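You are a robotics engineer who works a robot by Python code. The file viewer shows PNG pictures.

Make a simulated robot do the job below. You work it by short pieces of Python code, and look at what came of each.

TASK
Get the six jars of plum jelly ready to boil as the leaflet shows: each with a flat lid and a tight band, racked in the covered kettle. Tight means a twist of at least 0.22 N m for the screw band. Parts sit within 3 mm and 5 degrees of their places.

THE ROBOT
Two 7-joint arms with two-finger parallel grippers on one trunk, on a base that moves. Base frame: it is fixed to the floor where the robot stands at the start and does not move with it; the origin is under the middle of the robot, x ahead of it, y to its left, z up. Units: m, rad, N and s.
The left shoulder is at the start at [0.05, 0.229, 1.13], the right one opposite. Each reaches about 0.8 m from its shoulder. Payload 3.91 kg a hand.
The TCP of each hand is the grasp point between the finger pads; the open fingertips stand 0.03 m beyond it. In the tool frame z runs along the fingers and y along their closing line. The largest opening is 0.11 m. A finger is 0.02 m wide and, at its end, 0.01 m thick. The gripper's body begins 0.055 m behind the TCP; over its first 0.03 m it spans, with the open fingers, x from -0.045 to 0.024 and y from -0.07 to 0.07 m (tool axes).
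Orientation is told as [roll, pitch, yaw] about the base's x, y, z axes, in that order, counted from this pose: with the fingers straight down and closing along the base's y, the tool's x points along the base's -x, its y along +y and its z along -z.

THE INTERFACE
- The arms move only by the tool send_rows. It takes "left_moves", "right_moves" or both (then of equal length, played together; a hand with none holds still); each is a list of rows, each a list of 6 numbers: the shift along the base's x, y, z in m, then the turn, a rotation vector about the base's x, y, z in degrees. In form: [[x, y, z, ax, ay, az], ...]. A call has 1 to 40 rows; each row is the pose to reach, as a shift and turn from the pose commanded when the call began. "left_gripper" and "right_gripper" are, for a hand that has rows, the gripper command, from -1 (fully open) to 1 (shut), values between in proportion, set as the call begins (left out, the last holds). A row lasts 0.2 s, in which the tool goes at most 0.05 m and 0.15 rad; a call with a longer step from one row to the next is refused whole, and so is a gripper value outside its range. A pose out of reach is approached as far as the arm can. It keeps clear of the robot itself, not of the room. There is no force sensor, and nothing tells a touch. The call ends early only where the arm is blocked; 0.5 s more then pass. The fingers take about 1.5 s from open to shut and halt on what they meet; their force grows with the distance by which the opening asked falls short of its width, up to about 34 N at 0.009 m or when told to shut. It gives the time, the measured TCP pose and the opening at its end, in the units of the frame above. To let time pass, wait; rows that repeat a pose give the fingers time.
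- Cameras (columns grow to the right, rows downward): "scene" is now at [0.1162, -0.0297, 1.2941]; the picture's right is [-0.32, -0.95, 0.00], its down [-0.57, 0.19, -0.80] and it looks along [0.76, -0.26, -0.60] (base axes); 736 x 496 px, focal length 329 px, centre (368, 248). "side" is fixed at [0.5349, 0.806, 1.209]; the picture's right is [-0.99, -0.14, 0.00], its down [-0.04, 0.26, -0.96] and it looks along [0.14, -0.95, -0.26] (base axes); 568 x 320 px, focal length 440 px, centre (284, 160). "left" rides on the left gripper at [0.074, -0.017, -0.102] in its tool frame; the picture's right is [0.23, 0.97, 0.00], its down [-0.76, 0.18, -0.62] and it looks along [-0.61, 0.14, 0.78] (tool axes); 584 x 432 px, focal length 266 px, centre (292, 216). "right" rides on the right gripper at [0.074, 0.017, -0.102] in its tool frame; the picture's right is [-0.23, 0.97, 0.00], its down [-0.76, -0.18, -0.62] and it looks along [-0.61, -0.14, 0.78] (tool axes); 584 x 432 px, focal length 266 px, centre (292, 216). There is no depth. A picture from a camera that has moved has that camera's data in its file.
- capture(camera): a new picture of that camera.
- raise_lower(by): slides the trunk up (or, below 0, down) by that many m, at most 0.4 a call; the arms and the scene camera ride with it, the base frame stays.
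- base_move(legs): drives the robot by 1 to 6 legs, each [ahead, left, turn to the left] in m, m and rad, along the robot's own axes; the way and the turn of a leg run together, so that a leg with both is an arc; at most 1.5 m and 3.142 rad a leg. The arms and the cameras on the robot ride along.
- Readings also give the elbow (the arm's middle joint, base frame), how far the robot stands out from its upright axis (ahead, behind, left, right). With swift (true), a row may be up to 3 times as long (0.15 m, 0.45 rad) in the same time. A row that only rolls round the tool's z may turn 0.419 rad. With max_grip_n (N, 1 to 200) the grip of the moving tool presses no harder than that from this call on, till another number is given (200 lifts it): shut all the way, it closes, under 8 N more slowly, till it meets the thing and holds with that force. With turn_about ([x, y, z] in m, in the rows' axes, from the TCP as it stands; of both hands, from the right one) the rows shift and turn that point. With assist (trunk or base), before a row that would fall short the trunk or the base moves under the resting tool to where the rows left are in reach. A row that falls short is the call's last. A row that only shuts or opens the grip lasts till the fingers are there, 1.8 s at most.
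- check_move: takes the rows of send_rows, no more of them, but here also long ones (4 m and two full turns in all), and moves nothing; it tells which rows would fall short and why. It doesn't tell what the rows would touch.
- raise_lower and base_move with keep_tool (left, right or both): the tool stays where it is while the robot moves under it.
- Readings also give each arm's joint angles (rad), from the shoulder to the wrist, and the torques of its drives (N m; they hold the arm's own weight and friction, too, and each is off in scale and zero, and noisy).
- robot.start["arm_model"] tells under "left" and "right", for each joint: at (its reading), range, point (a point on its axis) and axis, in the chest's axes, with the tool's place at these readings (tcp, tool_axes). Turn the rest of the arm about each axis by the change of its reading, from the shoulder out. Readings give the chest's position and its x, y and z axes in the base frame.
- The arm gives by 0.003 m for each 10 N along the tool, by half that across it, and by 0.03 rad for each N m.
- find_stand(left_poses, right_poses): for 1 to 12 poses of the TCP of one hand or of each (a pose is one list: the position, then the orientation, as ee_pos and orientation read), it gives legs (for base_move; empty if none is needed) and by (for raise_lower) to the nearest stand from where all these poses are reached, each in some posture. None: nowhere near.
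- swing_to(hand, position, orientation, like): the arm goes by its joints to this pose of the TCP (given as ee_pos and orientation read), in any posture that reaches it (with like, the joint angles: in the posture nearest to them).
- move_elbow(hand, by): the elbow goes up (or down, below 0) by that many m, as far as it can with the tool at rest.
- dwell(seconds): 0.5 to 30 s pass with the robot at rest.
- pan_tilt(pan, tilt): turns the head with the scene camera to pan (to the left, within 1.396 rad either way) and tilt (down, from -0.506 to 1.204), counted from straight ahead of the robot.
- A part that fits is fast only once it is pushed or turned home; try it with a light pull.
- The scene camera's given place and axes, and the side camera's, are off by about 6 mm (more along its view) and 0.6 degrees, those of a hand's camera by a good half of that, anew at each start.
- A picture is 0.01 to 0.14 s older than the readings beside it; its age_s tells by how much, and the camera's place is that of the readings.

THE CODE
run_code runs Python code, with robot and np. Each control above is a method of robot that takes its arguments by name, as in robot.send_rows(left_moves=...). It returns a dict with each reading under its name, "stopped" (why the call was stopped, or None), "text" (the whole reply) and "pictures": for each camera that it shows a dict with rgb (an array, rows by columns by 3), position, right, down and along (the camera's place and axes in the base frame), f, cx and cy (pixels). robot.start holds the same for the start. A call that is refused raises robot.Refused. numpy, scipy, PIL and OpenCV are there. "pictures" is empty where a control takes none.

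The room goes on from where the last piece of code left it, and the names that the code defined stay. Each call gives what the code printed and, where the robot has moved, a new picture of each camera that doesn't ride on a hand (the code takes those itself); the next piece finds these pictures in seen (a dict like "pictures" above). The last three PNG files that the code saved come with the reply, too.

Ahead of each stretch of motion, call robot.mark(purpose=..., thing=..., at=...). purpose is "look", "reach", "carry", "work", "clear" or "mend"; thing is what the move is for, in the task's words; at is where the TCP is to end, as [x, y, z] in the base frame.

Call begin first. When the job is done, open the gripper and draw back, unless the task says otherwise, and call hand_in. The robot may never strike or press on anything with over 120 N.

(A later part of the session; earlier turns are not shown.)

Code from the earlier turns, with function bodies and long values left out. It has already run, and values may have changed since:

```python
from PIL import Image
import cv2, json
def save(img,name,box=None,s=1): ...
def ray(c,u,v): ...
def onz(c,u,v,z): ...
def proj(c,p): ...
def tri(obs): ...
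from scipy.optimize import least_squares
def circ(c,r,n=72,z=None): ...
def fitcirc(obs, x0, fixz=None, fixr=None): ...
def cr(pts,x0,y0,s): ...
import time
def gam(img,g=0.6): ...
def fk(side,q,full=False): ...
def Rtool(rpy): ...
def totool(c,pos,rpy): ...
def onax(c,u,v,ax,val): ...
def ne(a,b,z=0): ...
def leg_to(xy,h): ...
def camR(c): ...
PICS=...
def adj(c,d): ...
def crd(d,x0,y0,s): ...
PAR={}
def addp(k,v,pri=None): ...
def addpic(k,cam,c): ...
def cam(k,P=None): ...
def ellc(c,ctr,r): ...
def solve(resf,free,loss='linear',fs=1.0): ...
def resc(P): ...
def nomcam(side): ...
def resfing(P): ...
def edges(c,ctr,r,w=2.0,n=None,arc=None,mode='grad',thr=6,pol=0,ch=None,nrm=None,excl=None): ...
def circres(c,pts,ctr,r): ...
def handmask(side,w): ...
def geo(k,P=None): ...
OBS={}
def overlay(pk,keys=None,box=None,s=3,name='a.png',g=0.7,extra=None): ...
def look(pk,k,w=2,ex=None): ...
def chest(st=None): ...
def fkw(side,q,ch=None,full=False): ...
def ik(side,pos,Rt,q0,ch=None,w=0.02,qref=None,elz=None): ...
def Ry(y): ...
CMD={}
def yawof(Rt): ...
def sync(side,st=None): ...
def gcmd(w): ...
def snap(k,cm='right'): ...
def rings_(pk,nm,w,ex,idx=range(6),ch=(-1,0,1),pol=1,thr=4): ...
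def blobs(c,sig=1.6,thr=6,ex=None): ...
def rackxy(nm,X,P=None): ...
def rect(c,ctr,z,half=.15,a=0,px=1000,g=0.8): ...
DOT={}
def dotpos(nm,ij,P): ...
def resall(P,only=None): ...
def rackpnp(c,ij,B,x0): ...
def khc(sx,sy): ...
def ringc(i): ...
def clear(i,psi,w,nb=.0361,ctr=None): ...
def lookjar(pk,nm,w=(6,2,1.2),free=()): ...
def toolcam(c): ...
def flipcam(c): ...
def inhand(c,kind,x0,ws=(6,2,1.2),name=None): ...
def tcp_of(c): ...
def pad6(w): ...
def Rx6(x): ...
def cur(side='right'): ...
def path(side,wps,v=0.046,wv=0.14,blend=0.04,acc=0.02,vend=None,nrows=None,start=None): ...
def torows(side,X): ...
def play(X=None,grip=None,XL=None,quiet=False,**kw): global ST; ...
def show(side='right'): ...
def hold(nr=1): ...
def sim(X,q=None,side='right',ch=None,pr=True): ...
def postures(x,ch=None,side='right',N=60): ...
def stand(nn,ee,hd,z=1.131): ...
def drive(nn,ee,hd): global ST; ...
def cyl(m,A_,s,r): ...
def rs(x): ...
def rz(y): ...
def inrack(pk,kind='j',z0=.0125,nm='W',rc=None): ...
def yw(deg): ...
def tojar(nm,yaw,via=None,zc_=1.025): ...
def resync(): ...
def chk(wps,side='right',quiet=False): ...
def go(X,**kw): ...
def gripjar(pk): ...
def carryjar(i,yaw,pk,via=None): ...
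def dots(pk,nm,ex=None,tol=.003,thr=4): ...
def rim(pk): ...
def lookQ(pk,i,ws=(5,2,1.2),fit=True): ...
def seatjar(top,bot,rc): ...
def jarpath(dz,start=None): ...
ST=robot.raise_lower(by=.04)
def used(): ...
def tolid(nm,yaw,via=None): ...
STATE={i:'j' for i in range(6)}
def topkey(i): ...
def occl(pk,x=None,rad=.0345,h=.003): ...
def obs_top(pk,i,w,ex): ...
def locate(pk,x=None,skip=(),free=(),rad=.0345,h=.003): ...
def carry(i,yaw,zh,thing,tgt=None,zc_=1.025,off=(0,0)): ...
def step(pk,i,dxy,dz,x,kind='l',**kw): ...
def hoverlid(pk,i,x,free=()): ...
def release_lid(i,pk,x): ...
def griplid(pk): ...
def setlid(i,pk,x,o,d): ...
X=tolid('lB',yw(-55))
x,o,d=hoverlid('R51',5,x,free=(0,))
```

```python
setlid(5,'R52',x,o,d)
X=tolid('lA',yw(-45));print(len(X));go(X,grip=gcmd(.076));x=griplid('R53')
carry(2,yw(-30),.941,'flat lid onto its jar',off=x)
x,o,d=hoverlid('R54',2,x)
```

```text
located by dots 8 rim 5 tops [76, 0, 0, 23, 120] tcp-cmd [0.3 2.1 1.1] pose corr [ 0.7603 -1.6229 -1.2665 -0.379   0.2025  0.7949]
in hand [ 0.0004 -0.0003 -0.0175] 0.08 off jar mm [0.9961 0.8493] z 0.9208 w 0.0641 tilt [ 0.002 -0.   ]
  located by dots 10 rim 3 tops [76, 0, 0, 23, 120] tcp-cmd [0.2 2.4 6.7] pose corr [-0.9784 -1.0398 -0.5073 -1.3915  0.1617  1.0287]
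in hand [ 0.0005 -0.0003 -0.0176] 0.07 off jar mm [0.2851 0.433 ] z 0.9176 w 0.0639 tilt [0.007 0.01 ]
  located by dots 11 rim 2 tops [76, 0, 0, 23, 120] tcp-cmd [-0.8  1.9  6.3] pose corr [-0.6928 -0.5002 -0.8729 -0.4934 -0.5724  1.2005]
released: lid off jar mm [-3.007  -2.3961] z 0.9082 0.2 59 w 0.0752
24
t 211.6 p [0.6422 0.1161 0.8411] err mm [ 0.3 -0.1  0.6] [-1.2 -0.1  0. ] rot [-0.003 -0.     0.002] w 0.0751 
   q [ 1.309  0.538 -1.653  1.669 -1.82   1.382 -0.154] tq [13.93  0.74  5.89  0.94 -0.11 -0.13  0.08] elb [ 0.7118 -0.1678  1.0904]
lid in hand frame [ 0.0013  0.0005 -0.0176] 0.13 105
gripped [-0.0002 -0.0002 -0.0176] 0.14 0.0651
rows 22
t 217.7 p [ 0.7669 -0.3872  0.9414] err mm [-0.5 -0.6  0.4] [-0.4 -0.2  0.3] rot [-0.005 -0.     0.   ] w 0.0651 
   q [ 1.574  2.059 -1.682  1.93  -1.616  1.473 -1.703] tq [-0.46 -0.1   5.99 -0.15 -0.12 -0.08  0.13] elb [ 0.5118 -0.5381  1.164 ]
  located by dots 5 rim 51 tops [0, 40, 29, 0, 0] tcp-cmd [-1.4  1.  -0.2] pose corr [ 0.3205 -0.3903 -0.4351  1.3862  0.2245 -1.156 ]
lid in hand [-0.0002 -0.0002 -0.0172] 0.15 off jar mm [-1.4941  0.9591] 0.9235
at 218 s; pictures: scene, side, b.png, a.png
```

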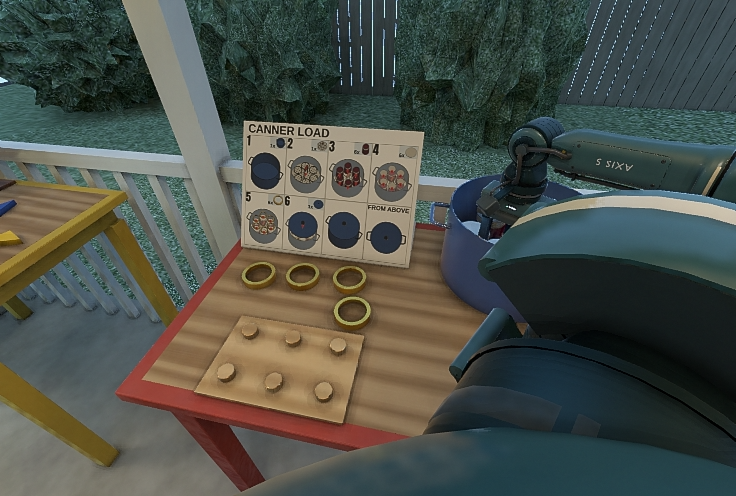

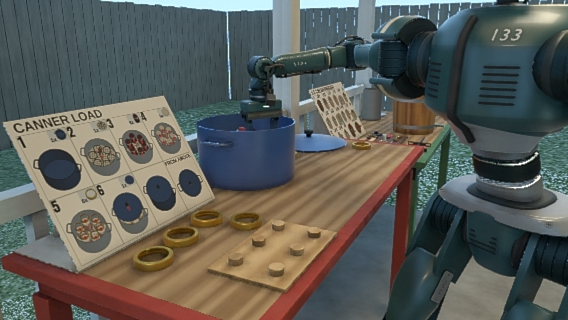

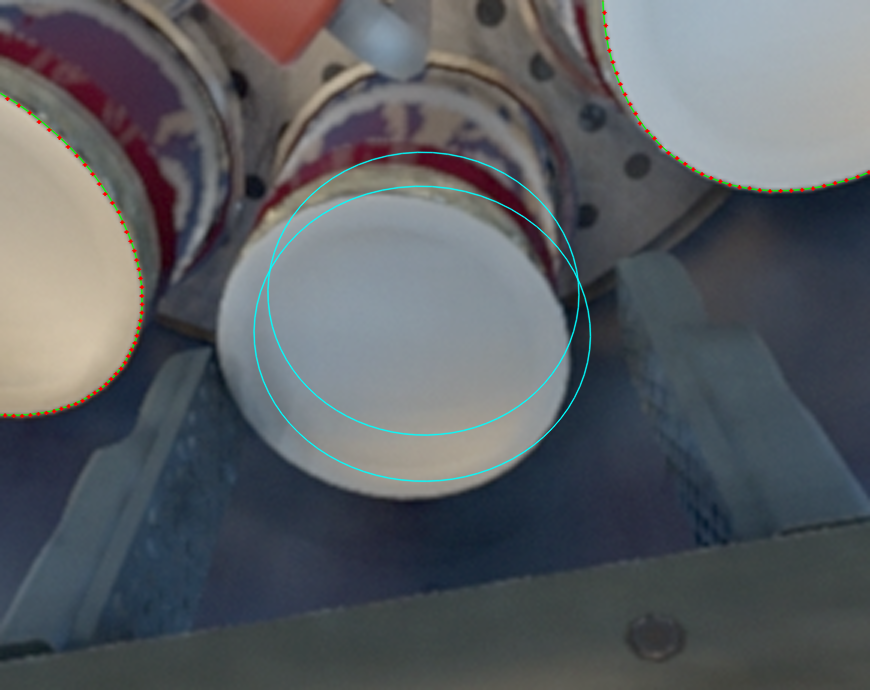

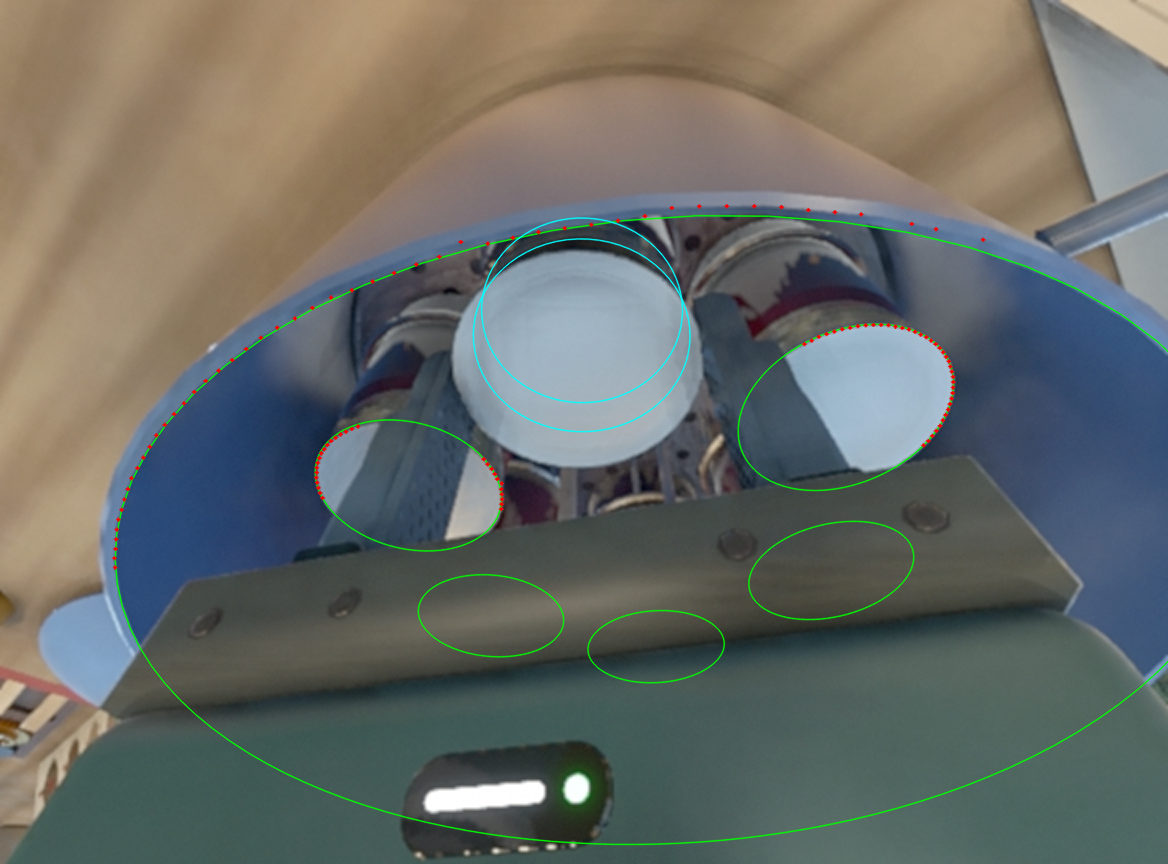

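```python
x,o,d=step('R55a',2,-d*.55,.9385+x[2]-o[2],x)
if np.linalg.norm(d)>.0008: x,o,d=step('R55a2',2,-d*.55,-.001,x)
zt=.932+x[2];x,o,d=step('R55b',2,-d*.4,zt-o[2],x)
print('held back by',o[2]-zt)
if o[2]-zt>.002:
    g=cur();g[2]+=o[2]-zt;play(np.array([g]),quiet=True)
release_lid(2,'R55c',x)
g=cur();go(path('right',[[g[0],g[1],1.02,g[3]],[.805,-.425,1.07,g[3]+.25]],blend=.035,acc=.016))
snap('R56');locate('R56',None,skip=(5,),free=(0,1,2));overlay('R56',s=2,extra=[circ([*PAR['c_Q5'],.906],.0333)])
```

```text
located by dots 5 rim 53 tops [0, 40, 29, 0, 0] tcp-cmd [-1.4  0.6  1.1] pose corr [ 0.048  -0.3882 -0.3221  1.1376 -0.6591 -0.9602]
in hand [-0.0003 -0.0002 -0.0172] 0.15 off jar mm [-0.6577  0.0061] z 0.9227 w 0.0651 tilt [0.001 0.004]
  located by dots 5 rim 45 tops [0, 16, 12, 0, 0] tcp-cmd [-0.3 -0.4 -0.5] pose corr [-0.3169 -0.7108  0.8114  1.3974  0.6967 -0.3176]
in hand [-0.0002 -0.0003 -0.0173] 0.16 off jar mm [ 0.7605 -1.1268] z 0.913 w 0.0651 tilt [0.    0.005]
held back by -0.0017941406474413224
  located by dots 8 rim 48 tops [0, 16, 13, 0, 0] tcp-cmd [-1.1 -0.3  0.8] pose corr [-0.2338 -0.4383  0.4609  2.6272  0.4393 -0.3418]
released: lid off jar mm [-0.077  -0.9144] z 0.9061 0.15 105 w 0.0749
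t 221.6 p [ 0.8053 -0.4254  1.0719] err mm [ 0.3 -0.4  1.9] [-1.4  0.4  2.2] rot [ 0.002  0.002 -0.001] w 0.0749 
   q [ 1.391  1.99  -1.182  1.669 -1.473  1.787 -2.122] tq [ 1.02  2.86  5.85 -0.8  -0.14 -0.01  0.11] elb [ 0.5296 -0.5256  1.1932]
  located by dots 24 rim 96 tops [26, 73, 68, 74, 39] tcp-cmd [-2.5  1.1  1.5] pose corr [-0.4038 -0.7571 -1.5675 -1.2632  0.011   0.0807]
at 222 s; pictures: scene, side, b.png, a.png
```

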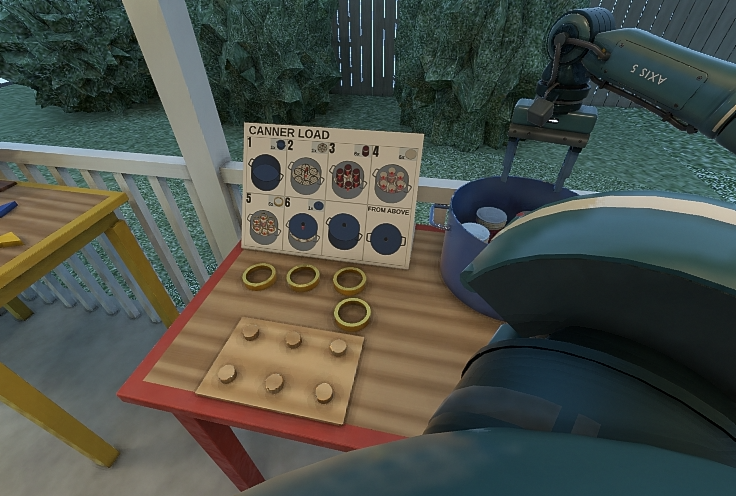

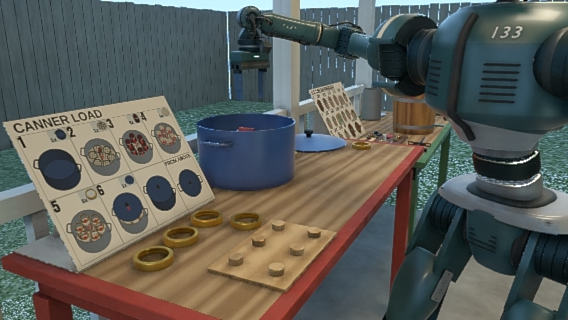

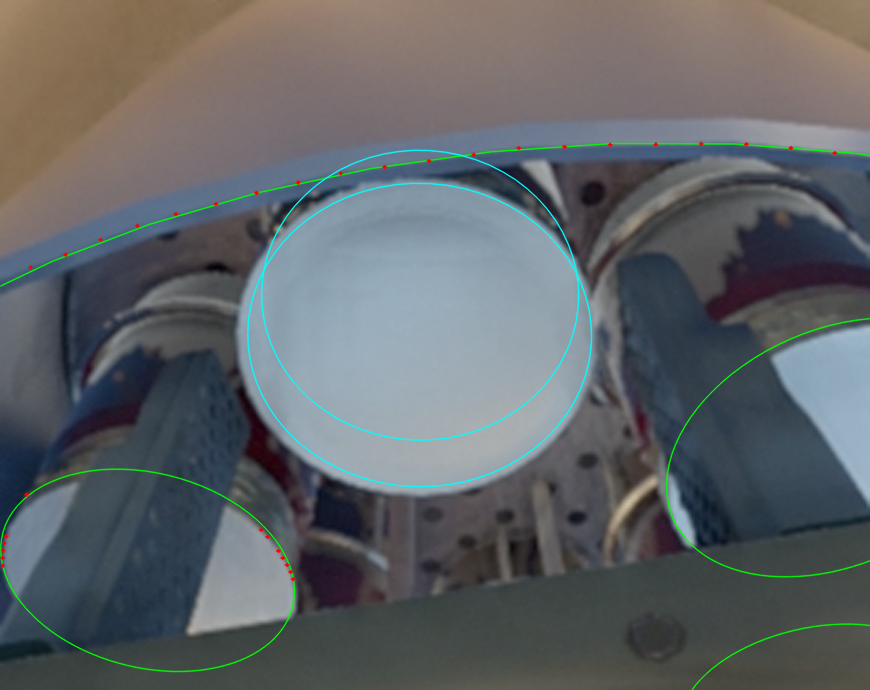

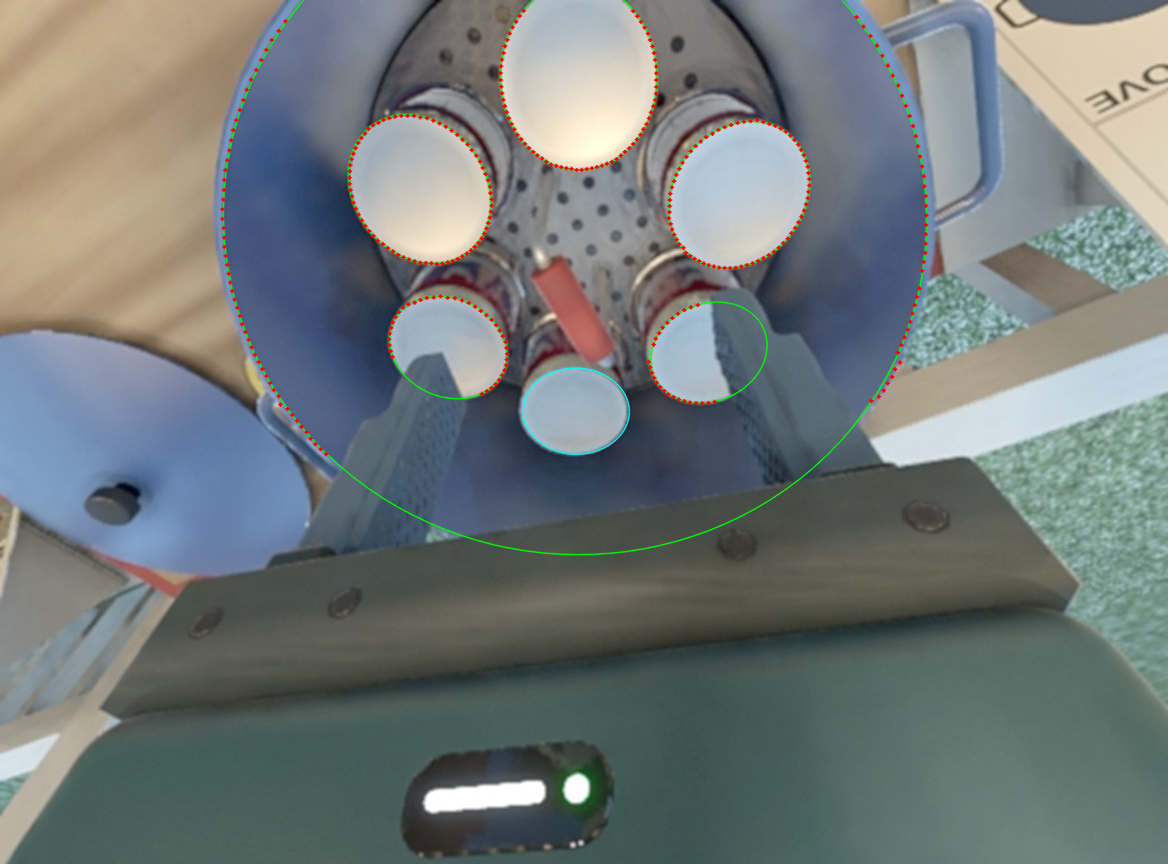

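```python
KP=[k for k in PICS if (k,'X') in DOT];print(KP)
for pk in KP:
    c=cam(pk)
    if np.hypot(*(c['position'][:2]-PAR['c_K']))>.135: OBS.pop((pk,('K','Ki')),None)
PAR['c_N5']=PAR['c_Q5'].copy();OBS.pop(('R56',('N5','l')),None)
ex=occl('R56');obs_top('R56',5,3,ex);solve(lambda P:resall(P,['R56']),['c_N5'],loss='c');obs_top('R56',5,1.5,ex)
addp('z_S',.889);addp('r_S',.0322,.0004);addp('c_Q5b',PAR['c_Q5'])
_geo0=geo
def geo(k,P=None):
    P=P or PAR
    if isinstance(k,tuple) and k[1]=='S': return [*P['c_'+k[0]],P['z_S'][0]],P['r_S'][0]
    return _geo0(k,P)
def shoulder(pk,nm,w=2.5,x=None):
    c=cam(pk);k=(nm,'S');ctr,r_=geo(k);d=c['position'][:2]-np.array(ctr[:2])
    if np.hypot(*d)<.06 or (np.array(ctr)-c['position'])@c['along']<.05: return 0
    ex=occl(pk,x).astype(np.uint8)
    for i in range(6):
        R_=circ([*PAR['c_Q%d'%i],.907],.0345)
        if ((R_-c['position'])@c['along']).min()>.02: cv2.fillConvexPoly(ex,cv2.convexHull(proj(c,R_).astype(np.int32)),1)
    ex=cv2.dilate(ex,np.ones((3,3),np.uint8))>0
    pts=edges(c,ctr,r_,w,arc=(np.arctan2(d[1],d[0]),1.0),pol=-1,ch=(-.4,1,0),excl=ex,thr=3)
    if len(pts)<8: pts=pts[:0]
    OBS[(pk,k)]=(pts,.5*max(1,np.sqrt(len(pts)/8)));return len(pts)
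late=KP[KP.index('R52c')+1:]
for pk in KP:
    if pk in('R26','R28','R32','R52b','R52c'): continue
    x_=np.array([0,0,-.019]) if pk not in('R29','R33','R56') else None
    print(pk,[shoulder(pk,'Q5b' if (i==5 and pk in late) else 'Q%d'%i,x=x_) for i in range(6)],end='; ')
fr=['p_'+k for k in KP]+['c_N%d'%i for i in range(6)]+['c_Q%d'%i for i in range(6)]+['z_N','z_S','r_S','c_Q5b']
# the lid as released also counts
for pk,i in(('R40',3),('R43c',1),('R46c',4),('R49c',0),('R55c',2)):
    k=('N%d'%i,'l');pts=edges(cam(pk),*geo(k),4,excl=occl(pk),thr=3);OBS[(pk,k)]=(pts,.3*np.sqrt(len(pts)/8))
t0=time.time();sd,rr=solve(lambda P:resall(P,KP),fr,loss='c');print(time.time()-t0)
print(PAR['z_N'],PAR['z_S'],PAR['r_S'])
for i in range(6):
    q='c_Q5b' if i==5 else 'c_Q%d'%i
    print(i,'jar-ring',(PAR[q]-ringc(i))*1e3,'lid-jar',(PAR['c_N%d'%i]-PAR[q])*1e3,'sd',sd[q]*1e3,sd['c_N%d'%i]*1e3)
overlay('R56',box=(160,0,420,240),s=5);overlay('R51',box=(40,0,530,260),s=3,name='b.png')
```

```text
['R26', 'R28', 'R29', 'R32', 'R33', 'R37', 'R38', 'R39', 'R40', 'R42', 'R43a', 'R43b', 'R43c', 'R45', 'R46b', 'R46c', 'R48', 'R49b', 'R49c', 'R51', 'R52a', 'R52b', 'R52c', 'R54', 'R55a', 'R55b', 'R55c', 'R56']
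R29 [0, 0, 0, 0, 0, 0]; R33 [0, 0, 13, 9, 21, 11]; R37 [0, 0, 28, 24, 13, 0]; R38 [0, 0, 25, 25, 17, 0]; R39 [0, 0, 19, 25, 17, 0]; R40 [0, 0, 18, 24, 17, 0]; R42 [24, 23, 0, 0, 0, 0]; R43a [24, 25, 0, 0, 0, 0]; R43b [24, 18, 10, 0, 0, 0]; R43c [21, 0, 12, 0, 0, 0]; R45 [0, 0, 0, 34, 25, 0]; R46b [0, 0, 0, 35, 25, 0]; R46c [0, 0, 0, 35, 16, 0]; R48 [25, 11, 0, 0, 0, 0]; R49b [0, 12, 0, 0, 0, 0]; R49c [0, 10, 0, 0, 0, 9]; R51 [0, 0, 0, 10, 35, 23]; R52a [0, 0, 0, 0, 36, 23]; R54 [0, 12, 0, 0, 0, 0]; R55a [0, 14, 0, 0, 0, 0]; R55b [0, 14, 0, 0, 0, 0]; R55c [0, 11, 0, 0, 0, 0]; R56 [10, 8, 0, 8, 16, 0]; 84.7162537574768
[0.9064] [0.8871] [0.0313]
0 jar-ring [1.1738 0.6975] lid-jar [0.379  1.0942] sd [0.0864 0.1085] [0.0631 0.0632]
1 jar-ring [1.7352 1.3631] lid-jar [0.9954 0.2476] sd [0.0691 0.0727] [0.0762 0.0689]
2 jar-ring [-0.0415  1.3139] lid-jar [-0.5565  0.4362] sd [0.05   0.0436] [0.1125 0.1154]
3 jar-ring [0.5625 0.5688] lid-jar [ 0.0245 -0.7488] sd [0.0556 0.0702] [0.0499 0.0473]
4 jar-ring [0.3933 1.2211] lid-jar [0.3317 0.4113] sd [0.0528 0.0454] [0.0591 0.0561]
5 jar-ring [0.1905 0.9824] lid-jar [-0.9964 -1.2241] sd [0. 0.] [0.231  0.2657]
at 222 s; pictures: a.png, b.png
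```

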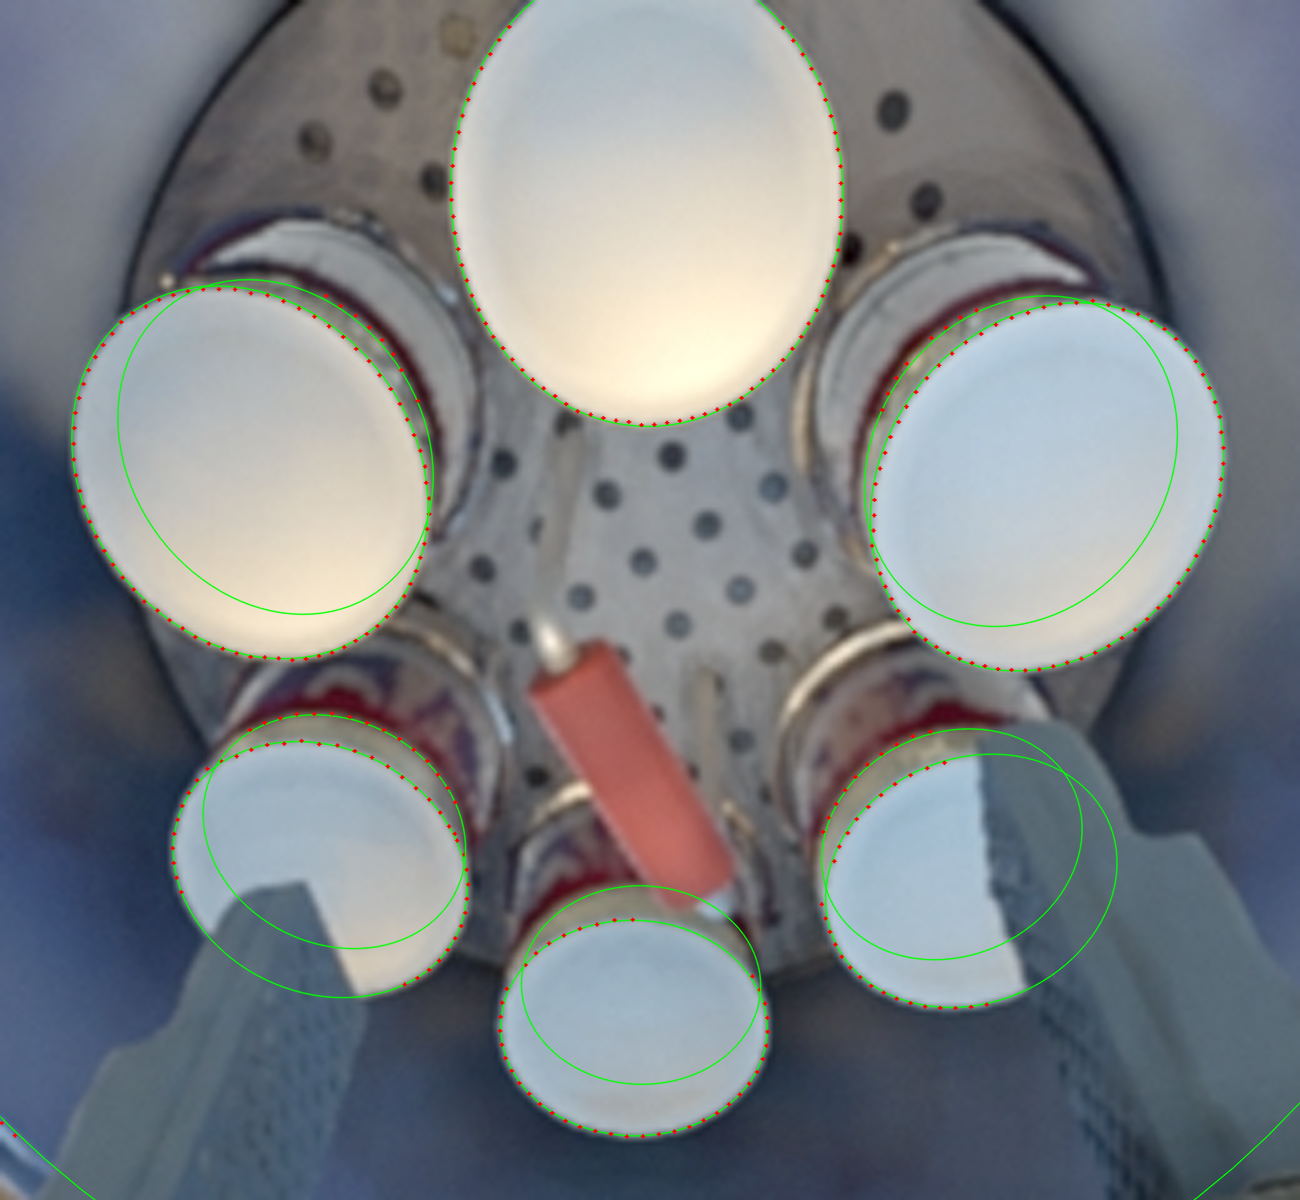

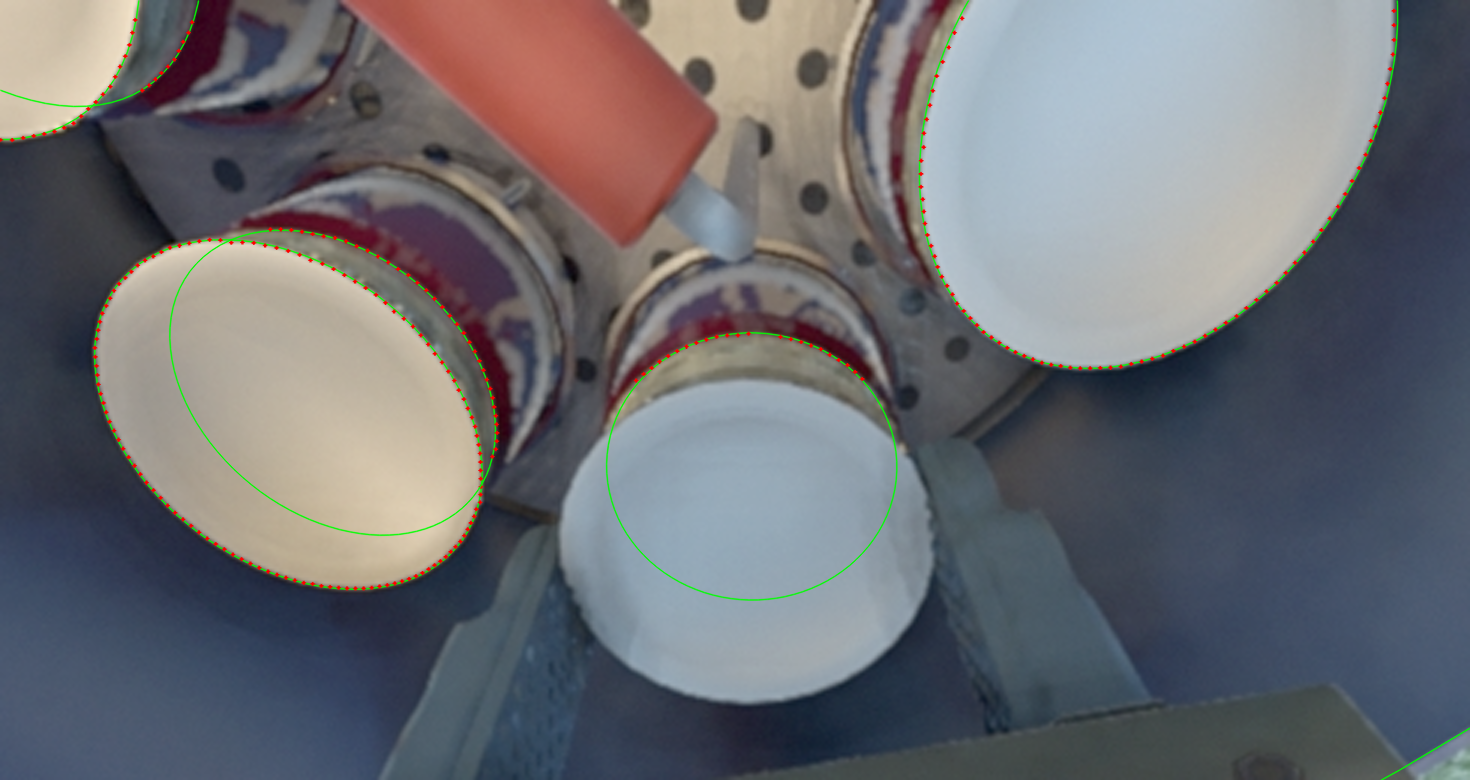

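```python
ZB=.8312
def toband(nm,yaw):
    g=cur();cj=PAR['c_'+nm];robot.mark(purpose='reach',thing='screw band',at=[float(cj[0]),float(cj[1]),ZB])
    wp=[]
    if g[2]<1.0: wp.append([g[0],g[1],1.025,g[3]])
    u=cj-g[:2];L_=np.linalg.norm(u);u/=L_;s=L_
    while np.linalg.norm(g[:2]+u*s-PAR['c_K'])>.25 and s>0: s-=.005
    wp+=[[*(g[:2]+u*s),1.02,g[3]+(yaw-g[3])*.7],[*cj,.885,yaw],[*cj,ZB,yaw]]
    return path('right',wp,v=.044,blend=([.03] if g[2]<1.0 else [])+[.035,.025],acc=.014,vend=.005)
def inband(c,x0,ws=(6,2,1.2),name=None):
    t=flipcam(c);ex=handmask('right',c['w']);x=np.array(x0,float);ri=PAR['r_bi'][0];ro=PAR['r_b'][0]
    for w in ws:
        ob=[(edges(t,x,ri,w,excl=ex,thr=3,arc=(np.pi,1.9)),ri),(edges(t,x,ro,w,excl=ex,thr=3,arc=(0,1.6)),ro)]
        if w<=2: ob.append((edges(t,x,ri,w,excl=ex,thr=3,arc=(0,1.2)),ri))
        s=least_squares(lambda x:np.concatenate([circres(t,p_,x,r_) for p_,r_ in ob if len(p_)]),x,loss='cauchy',f_scale=.4,x_scale=.001);x=s.x
    if name:
        im=cv2.resize(gam(c['rgb'],.75)[60:290,150:440],None,fx=4,fy=4,interpolation=cv2.INTER_CUBIC)
        for p_,r_ in ob:
            cv2.polylines(im,[np.round(((proj(t,circ(x,r_,90))-[150,60])*4-.5)*16).astype(np.int32)],True,(0,255,0),1,cv2.LINE_AA,4)
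            for q in p_: cv2.circle(im,tuple(int(v) for v in np.round(((q-[150,60])*4-.5)*16)),24,(255,0,0),-1,cv2.LINE_AA,4)
        Image.fromarray(im).save(name)
    return x,round(float(np.median(np.abs(s.fun))),2),len(s.fun)
CMD['right']['p']=CMD['right']['p']+[-.0003,0,.0005]
X=toband('b4',yw(0));print(len(X));sim(X);go(X,grip=gcmd(.084))
c=snap('R57');x,er,npt=inband(c,[0,0,-.016],name='a.png');print(x,er,npt)
```

```text
16
q [ 1.0726  1.2218 -1.4642  1.8928 -1.8526  1.2836 -1.3992] err 0.0 min elbow z 1.111 elb [ 0.6878 -0.379   1.1115]
t 225.2 p [ 0.7504 -0.0989  0.8306] err mm [ 0.7  0.1 -0.6] [ 0.9 -0.2  0.4] rot [-0.002  0.001  0.002] w 0.084 
   q [ 1.072  1.223 -1.449  1.901 -1.85   1.302 -1.398] tq [ 8.61  3.69  5.36  0.84 -0.08 -0.07  0.1 ] elb [ 0.6904 -0.3773  1.1064]
[-0.      0.0002 -0.0153] 0.18 158
at 225 s; pictures: scene, side, a.png
```

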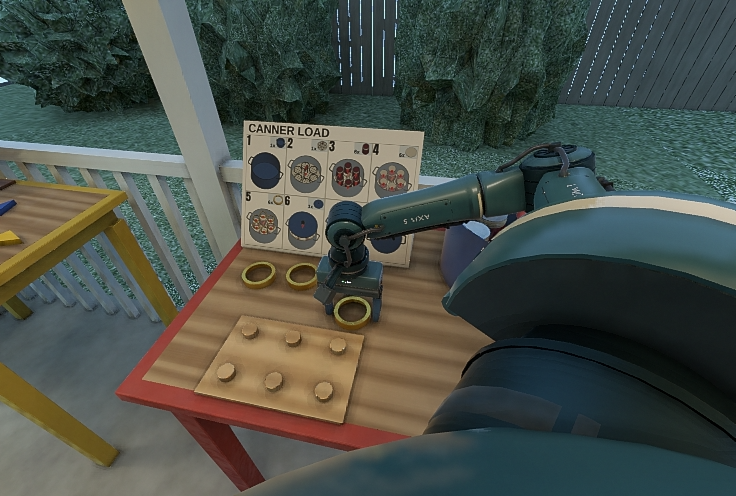

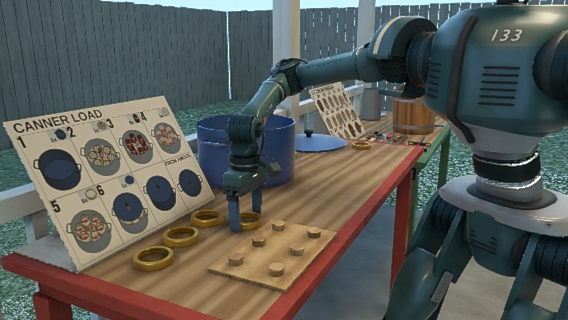

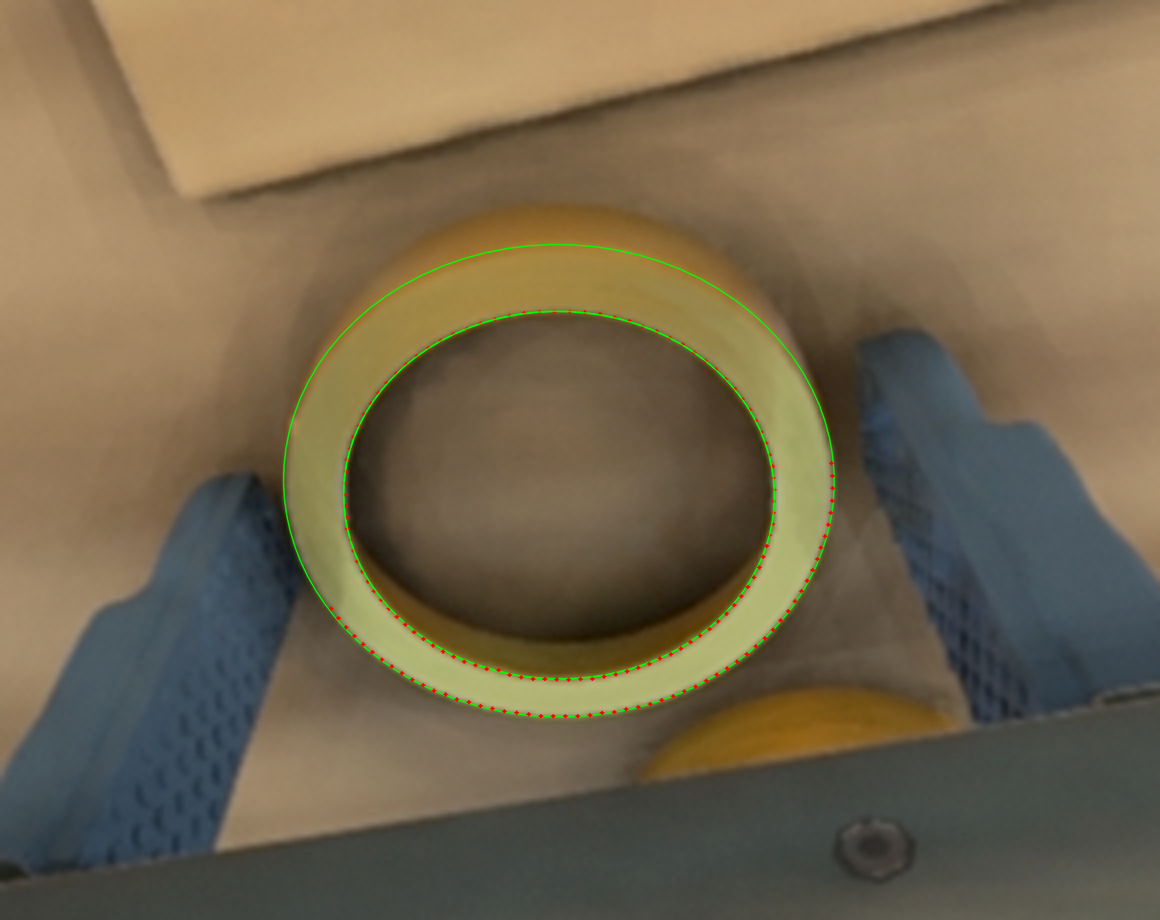

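```python
t=flipcam(c)
for hb in(.014,.015,.016):
    a=onz(t,150+558/4,60+203/4,x[2]-hb);b=onz(t,150+560/4,60+638/4,x[2]-hb);print(hb,'outer',np.hypot(*(a-x)[:2]),'bore',np.hypot(*(b-x)[:2]))
play(hold(1),grip=1,max_grip_n=15)
if ST['right_width']>.074: play(hold(1),grip=1)
c=snap('R58');x0,er,npt=inband(c,x);print(x0,er,npt)
g=cur();robot.mark(purpose='carry',thing='screw band onto its jar',at=[float(PAR['c_N4'][0]),float(PAR['c_N4'][1]),.93])
go(path('right',[[g[0],g[1],.90,g[3]],[.765,-.20,.99,g[3]]],v=.035,acc=.01,blend=.04))
c=snap('R59');x1,er,npt=inband(c,x0,name='a.png');print(x1,er,(x1-x0)*1e3)
```

```text
0.014 outer 0.03638561649130864 bore 0.03181702245253966
0.015 outer 0.036086027943380956 bore 0.03262651999120446
0.016 outer 0.03578644188276417 bore 0.03343601883870932
t 226.4 p [ 0.7503 -0.0989  0.8305] err mm [ 0.6  0.1 -0.7] [ 0.9 -0.3  0.4] rot [-0.002  0.001  0.002] w 0.0711 
   q [ 1.072  1.223 -1.449  1.901 -1.85   1.302 -1.398] tq [ 8.9   3.95  5.45  0.7  -0.06 -0.08  0.07] elb [ 0.6904 -0.3773  1.1064]
[ 0.      0.     -0.0151] 0.15 140
t 228.9 p [ 0.7641 -0.1999  0.9912] err mm [-0.9  0.1  1.2] [0.4 0.1 1.8] rot [-0.002  0.001  0.002] w 0.0711 
   q [ 1.272  1.611 -1.222  2.058 -1.539  1.613 -1.655] tq [ 5.64  3.31  5.69 -0.79 -0.04 -0.04  0.07] elb [ 0.6291 -0.4667  1.1669]
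[-0.0003  0.0001 -0.0146] 0.29 [-0.2791  0.0804  0.4174]
at 229 s; pictures: scene, side, a.png
```

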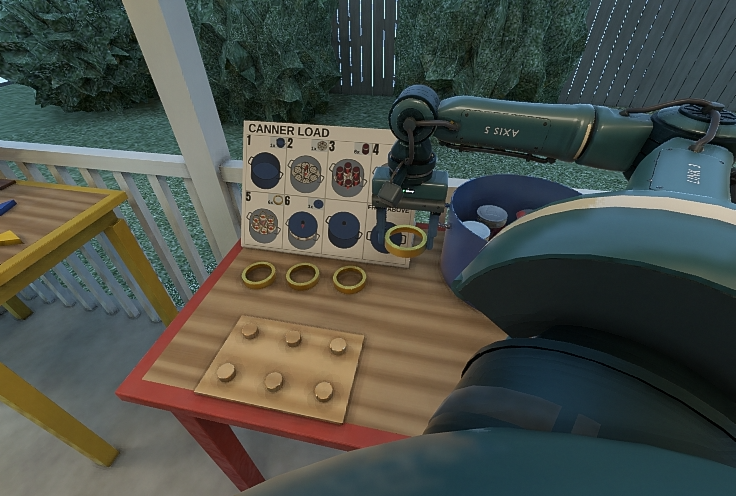

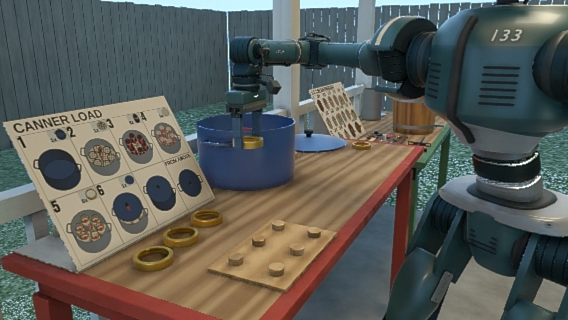

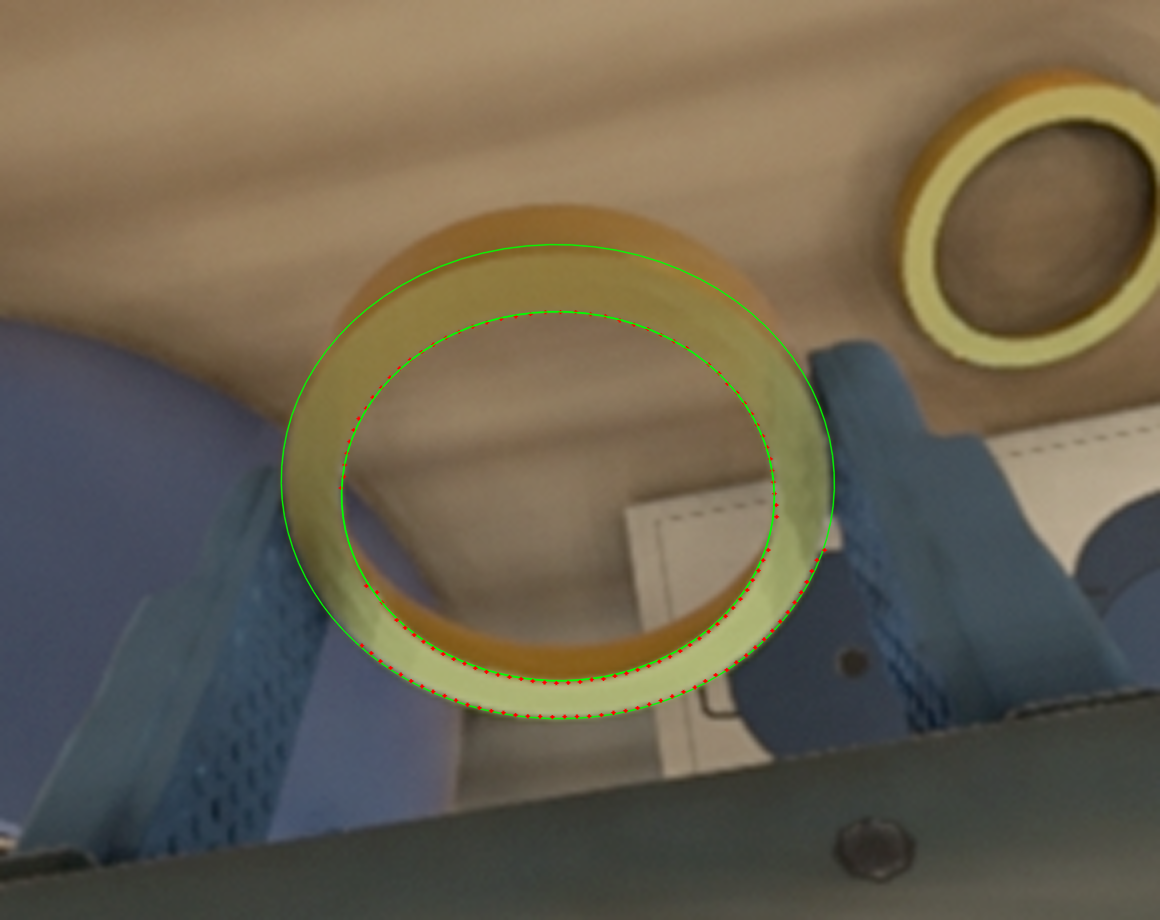

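```python
def tgtb(i): return .6*PAR['c_N%d'%i]+.4*PAR['c_Q5b' if i==5 else 'c_Q%d'%i]
def seeband(pk,i,x,free=(),ws=(3,1.5),pic=None):
    c=snap(pk);x,er,npt=inband(c,x,ws=ws);p,Rt=locate(pk,x,skip=(i,),free=free,rad=.0375,h=.016);o=p+Rt@x;d=o[:2]-tgtb(i)
    print('band in hand',x,er,npt,'off mm',d*1e3,'top z',round(o[2],4),'w',ST['right_width'],'tilt',np.round(Rt[:2,2],3))
    if pic: overlay(pk,box=(100,30,490,300),s=3,name=pic,extra=[circ([*PAR['c_N%d'%i],.9064],.0333)])
    return x,o,d
_rim0=rim
def rim(pk):
    if np.hypot(*(cam(pk)['position'][:2]-PAR['c_K']))>.135: return 0
    return _rim0(pk)
T4=tgtb(4);g=cur()
go(path('right',[[.775,-.27,1.025,g[3]],[*T4,1.025,g[3]],[*T4,.9435,g[3]]],v=.04,blend=[.03,.035],acc=.012,vend=.004))
x,o,d=seeband('R60',4,x1,pic='a.png')
```

```text
t 232.6 p [ 0.7971 -0.5315  0.9442] err mm [-0.7  1.   0.7] [ 0.5 -0.4  0.1] rot [-0.002  0.001  0.002] w 0.0711 
   q [ 1.386  2.086 -1.623  1.466 -1.459  1.368 -2.738] tq [-1.59  3.23  5.87 -1.09 -0.09 -0.09  0.08] elb [ 0.5041 -0.5359  1.1897]
  located by dots 17 rim 21 tops [27, 41, 25, 58, 0] tcp-cmd [-2.   0.9 -0.1] pose corr [-1.0206 -0.7248  0.7169  0.0982  1.3845 -0.4539]
band in hand [-0.0004  0.0001 -0.0145] 0.19 138 off mm [-2.3748  1.1161] top z 0.929 w 0.0711 tilt [-0.     0.001]
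at 233 s; pictures: scene, side, a.png
```

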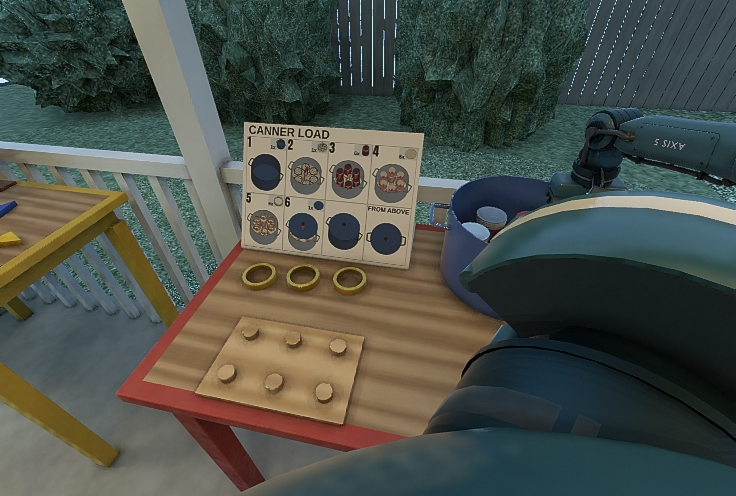

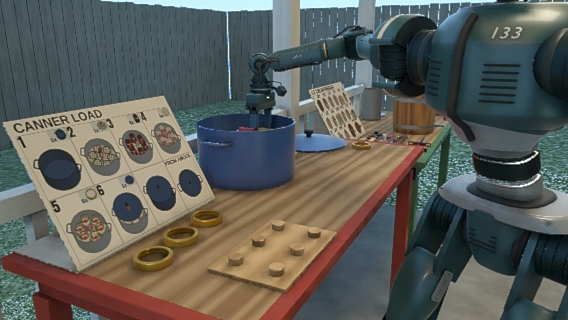

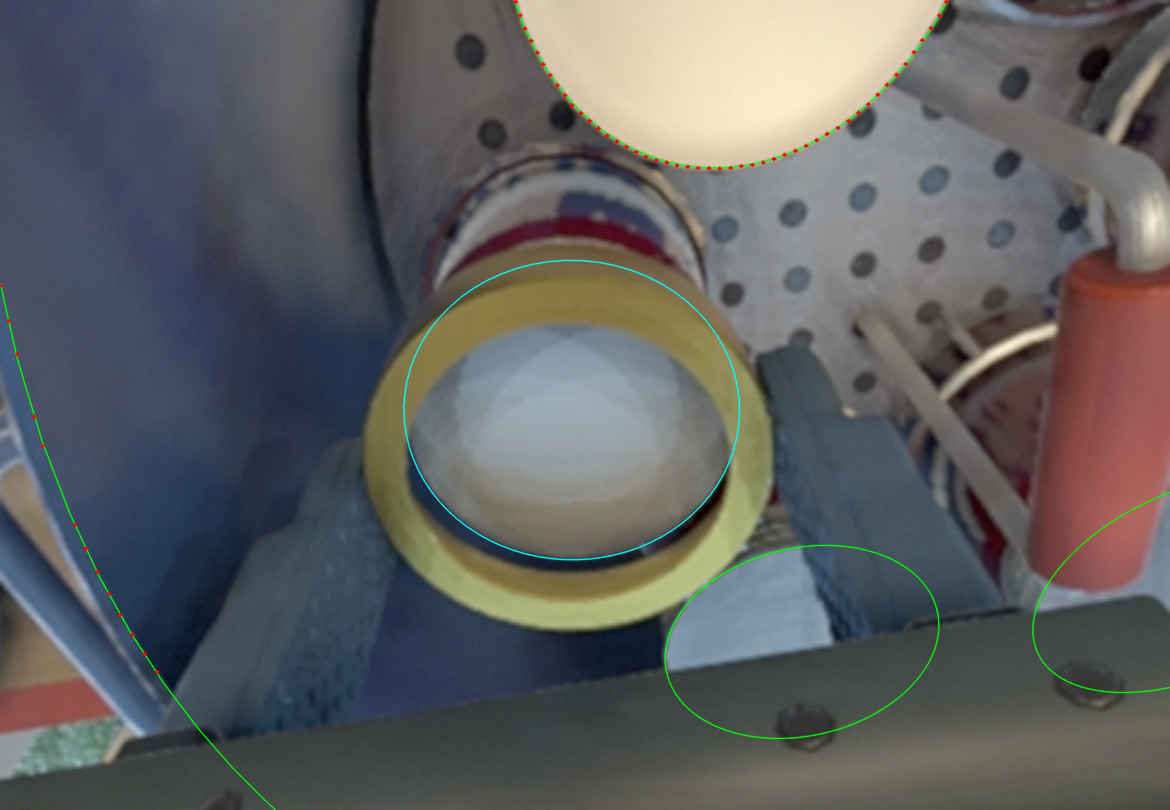

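```python
def nudge(dxy,dz,v=.005):
    g=cur();g[:2]+=dxy;g[2]+=dz;go(path('right',[g],v=v,acc=.005,vend=.003),quiet=True)
nudge(-d*.75,-.0045);x,o,d=seeband('R61',4,x)
if np.linalg.norm(d)>.0005:
    nudge(-d*.7,-.001);x,o,d=seeband('R62',4,x)
show()
```

```text
located by dots 17 rim 11 tops [27, 35, 19, 52, 0] tcp-cmd [ 0.5  2.1 -1.5] pose corr [-0.654  -0.3743  0.2125  0.0597  1.9765  1.2837]
band in hand [-0.0002  0.0001 -0.0148] 0.2 138 off mm [2.1405 1.409 ] top z 0.9227 w 0.0711 tilt [-0.002  0.001]
  located by dots 18 rim 15 tops [25, 30, 18, 54, 0] tcp-cmd [ 0.4  0.4 -0.8] pose corr [-0.5894 -1.1202  0.1477 -0.4621  0.9466  0.2367]
band in hand [-0.0002  0.0001 -0.0148] 0.18 138 off mm [ 0.5287 -1.2836] top z 0.9224 w 0.0711 tilt [-0.     0.002]
t 234.2 p [ 0.8001 -0.5339  0.9371] err mm [ 2.   0.4 -0.9] [ 3.  -0.8 -0.5] rot [-0.002  0.001  0.002] w 0.0711 
   q [ 1.386  2.073 -1.642  1.445 -1.454  1.351 -2.749] tq [-1.61  3.1   6.04 -1.57  0.    0.05  0.02] elb [ 0.5079 -0.5364  1.193 ]
at 234 s; pictures: scene, side
```

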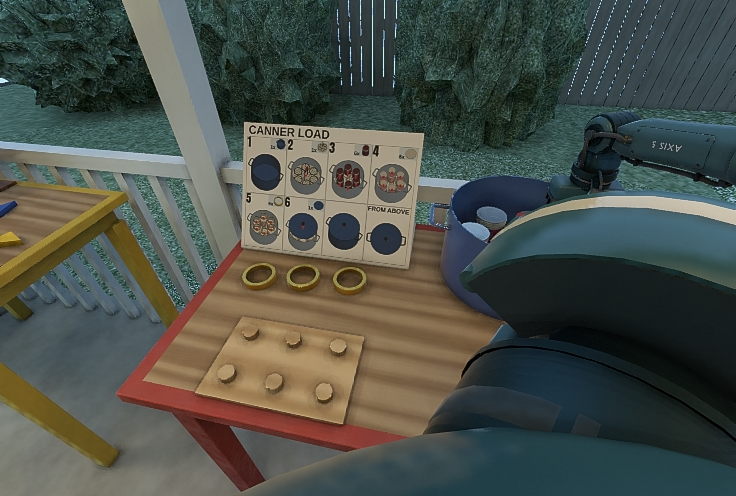

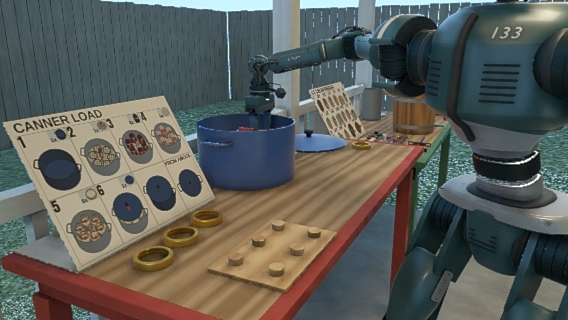

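```python
nudge(-d*.5,-.004,v=.002);x,o,d=seeband('R63',4,x,pic='a.png');show()
```

```text
located by dots 17 rim 12 tops [28, 28, 19, 56, 12] tcp-cmd [-1.6  0.9 -0.6] pose corr [-0.9607 -0.9625  0.258  -0.1813 -0.0546 -0.0781]
band in hand [-0.0003  0.0001 -0.0147] 0.17 137 off mm [-1.812  -0.1456] top z 0.9188 w 0.0711 tilt [0.001 0.002]
t 234.9 p [ 0.7968 -0.5341  0.9334] err mm [-1.  -0.4 -0.6] [ 1.1 -0.2 -0.6] rot [-0.002  0.001  0.002] w 0.0711 
   q [ 1.386  2.077 -1.655  1.456 -1.454  1.337 -2.744] tq [-1.81  3.23  5.75 -1.27 -0.01 -0.08  0.04] elb [ 0.5027 -0.5378  1.1913]
at 235 s; pictures: scene, side, a.png
```

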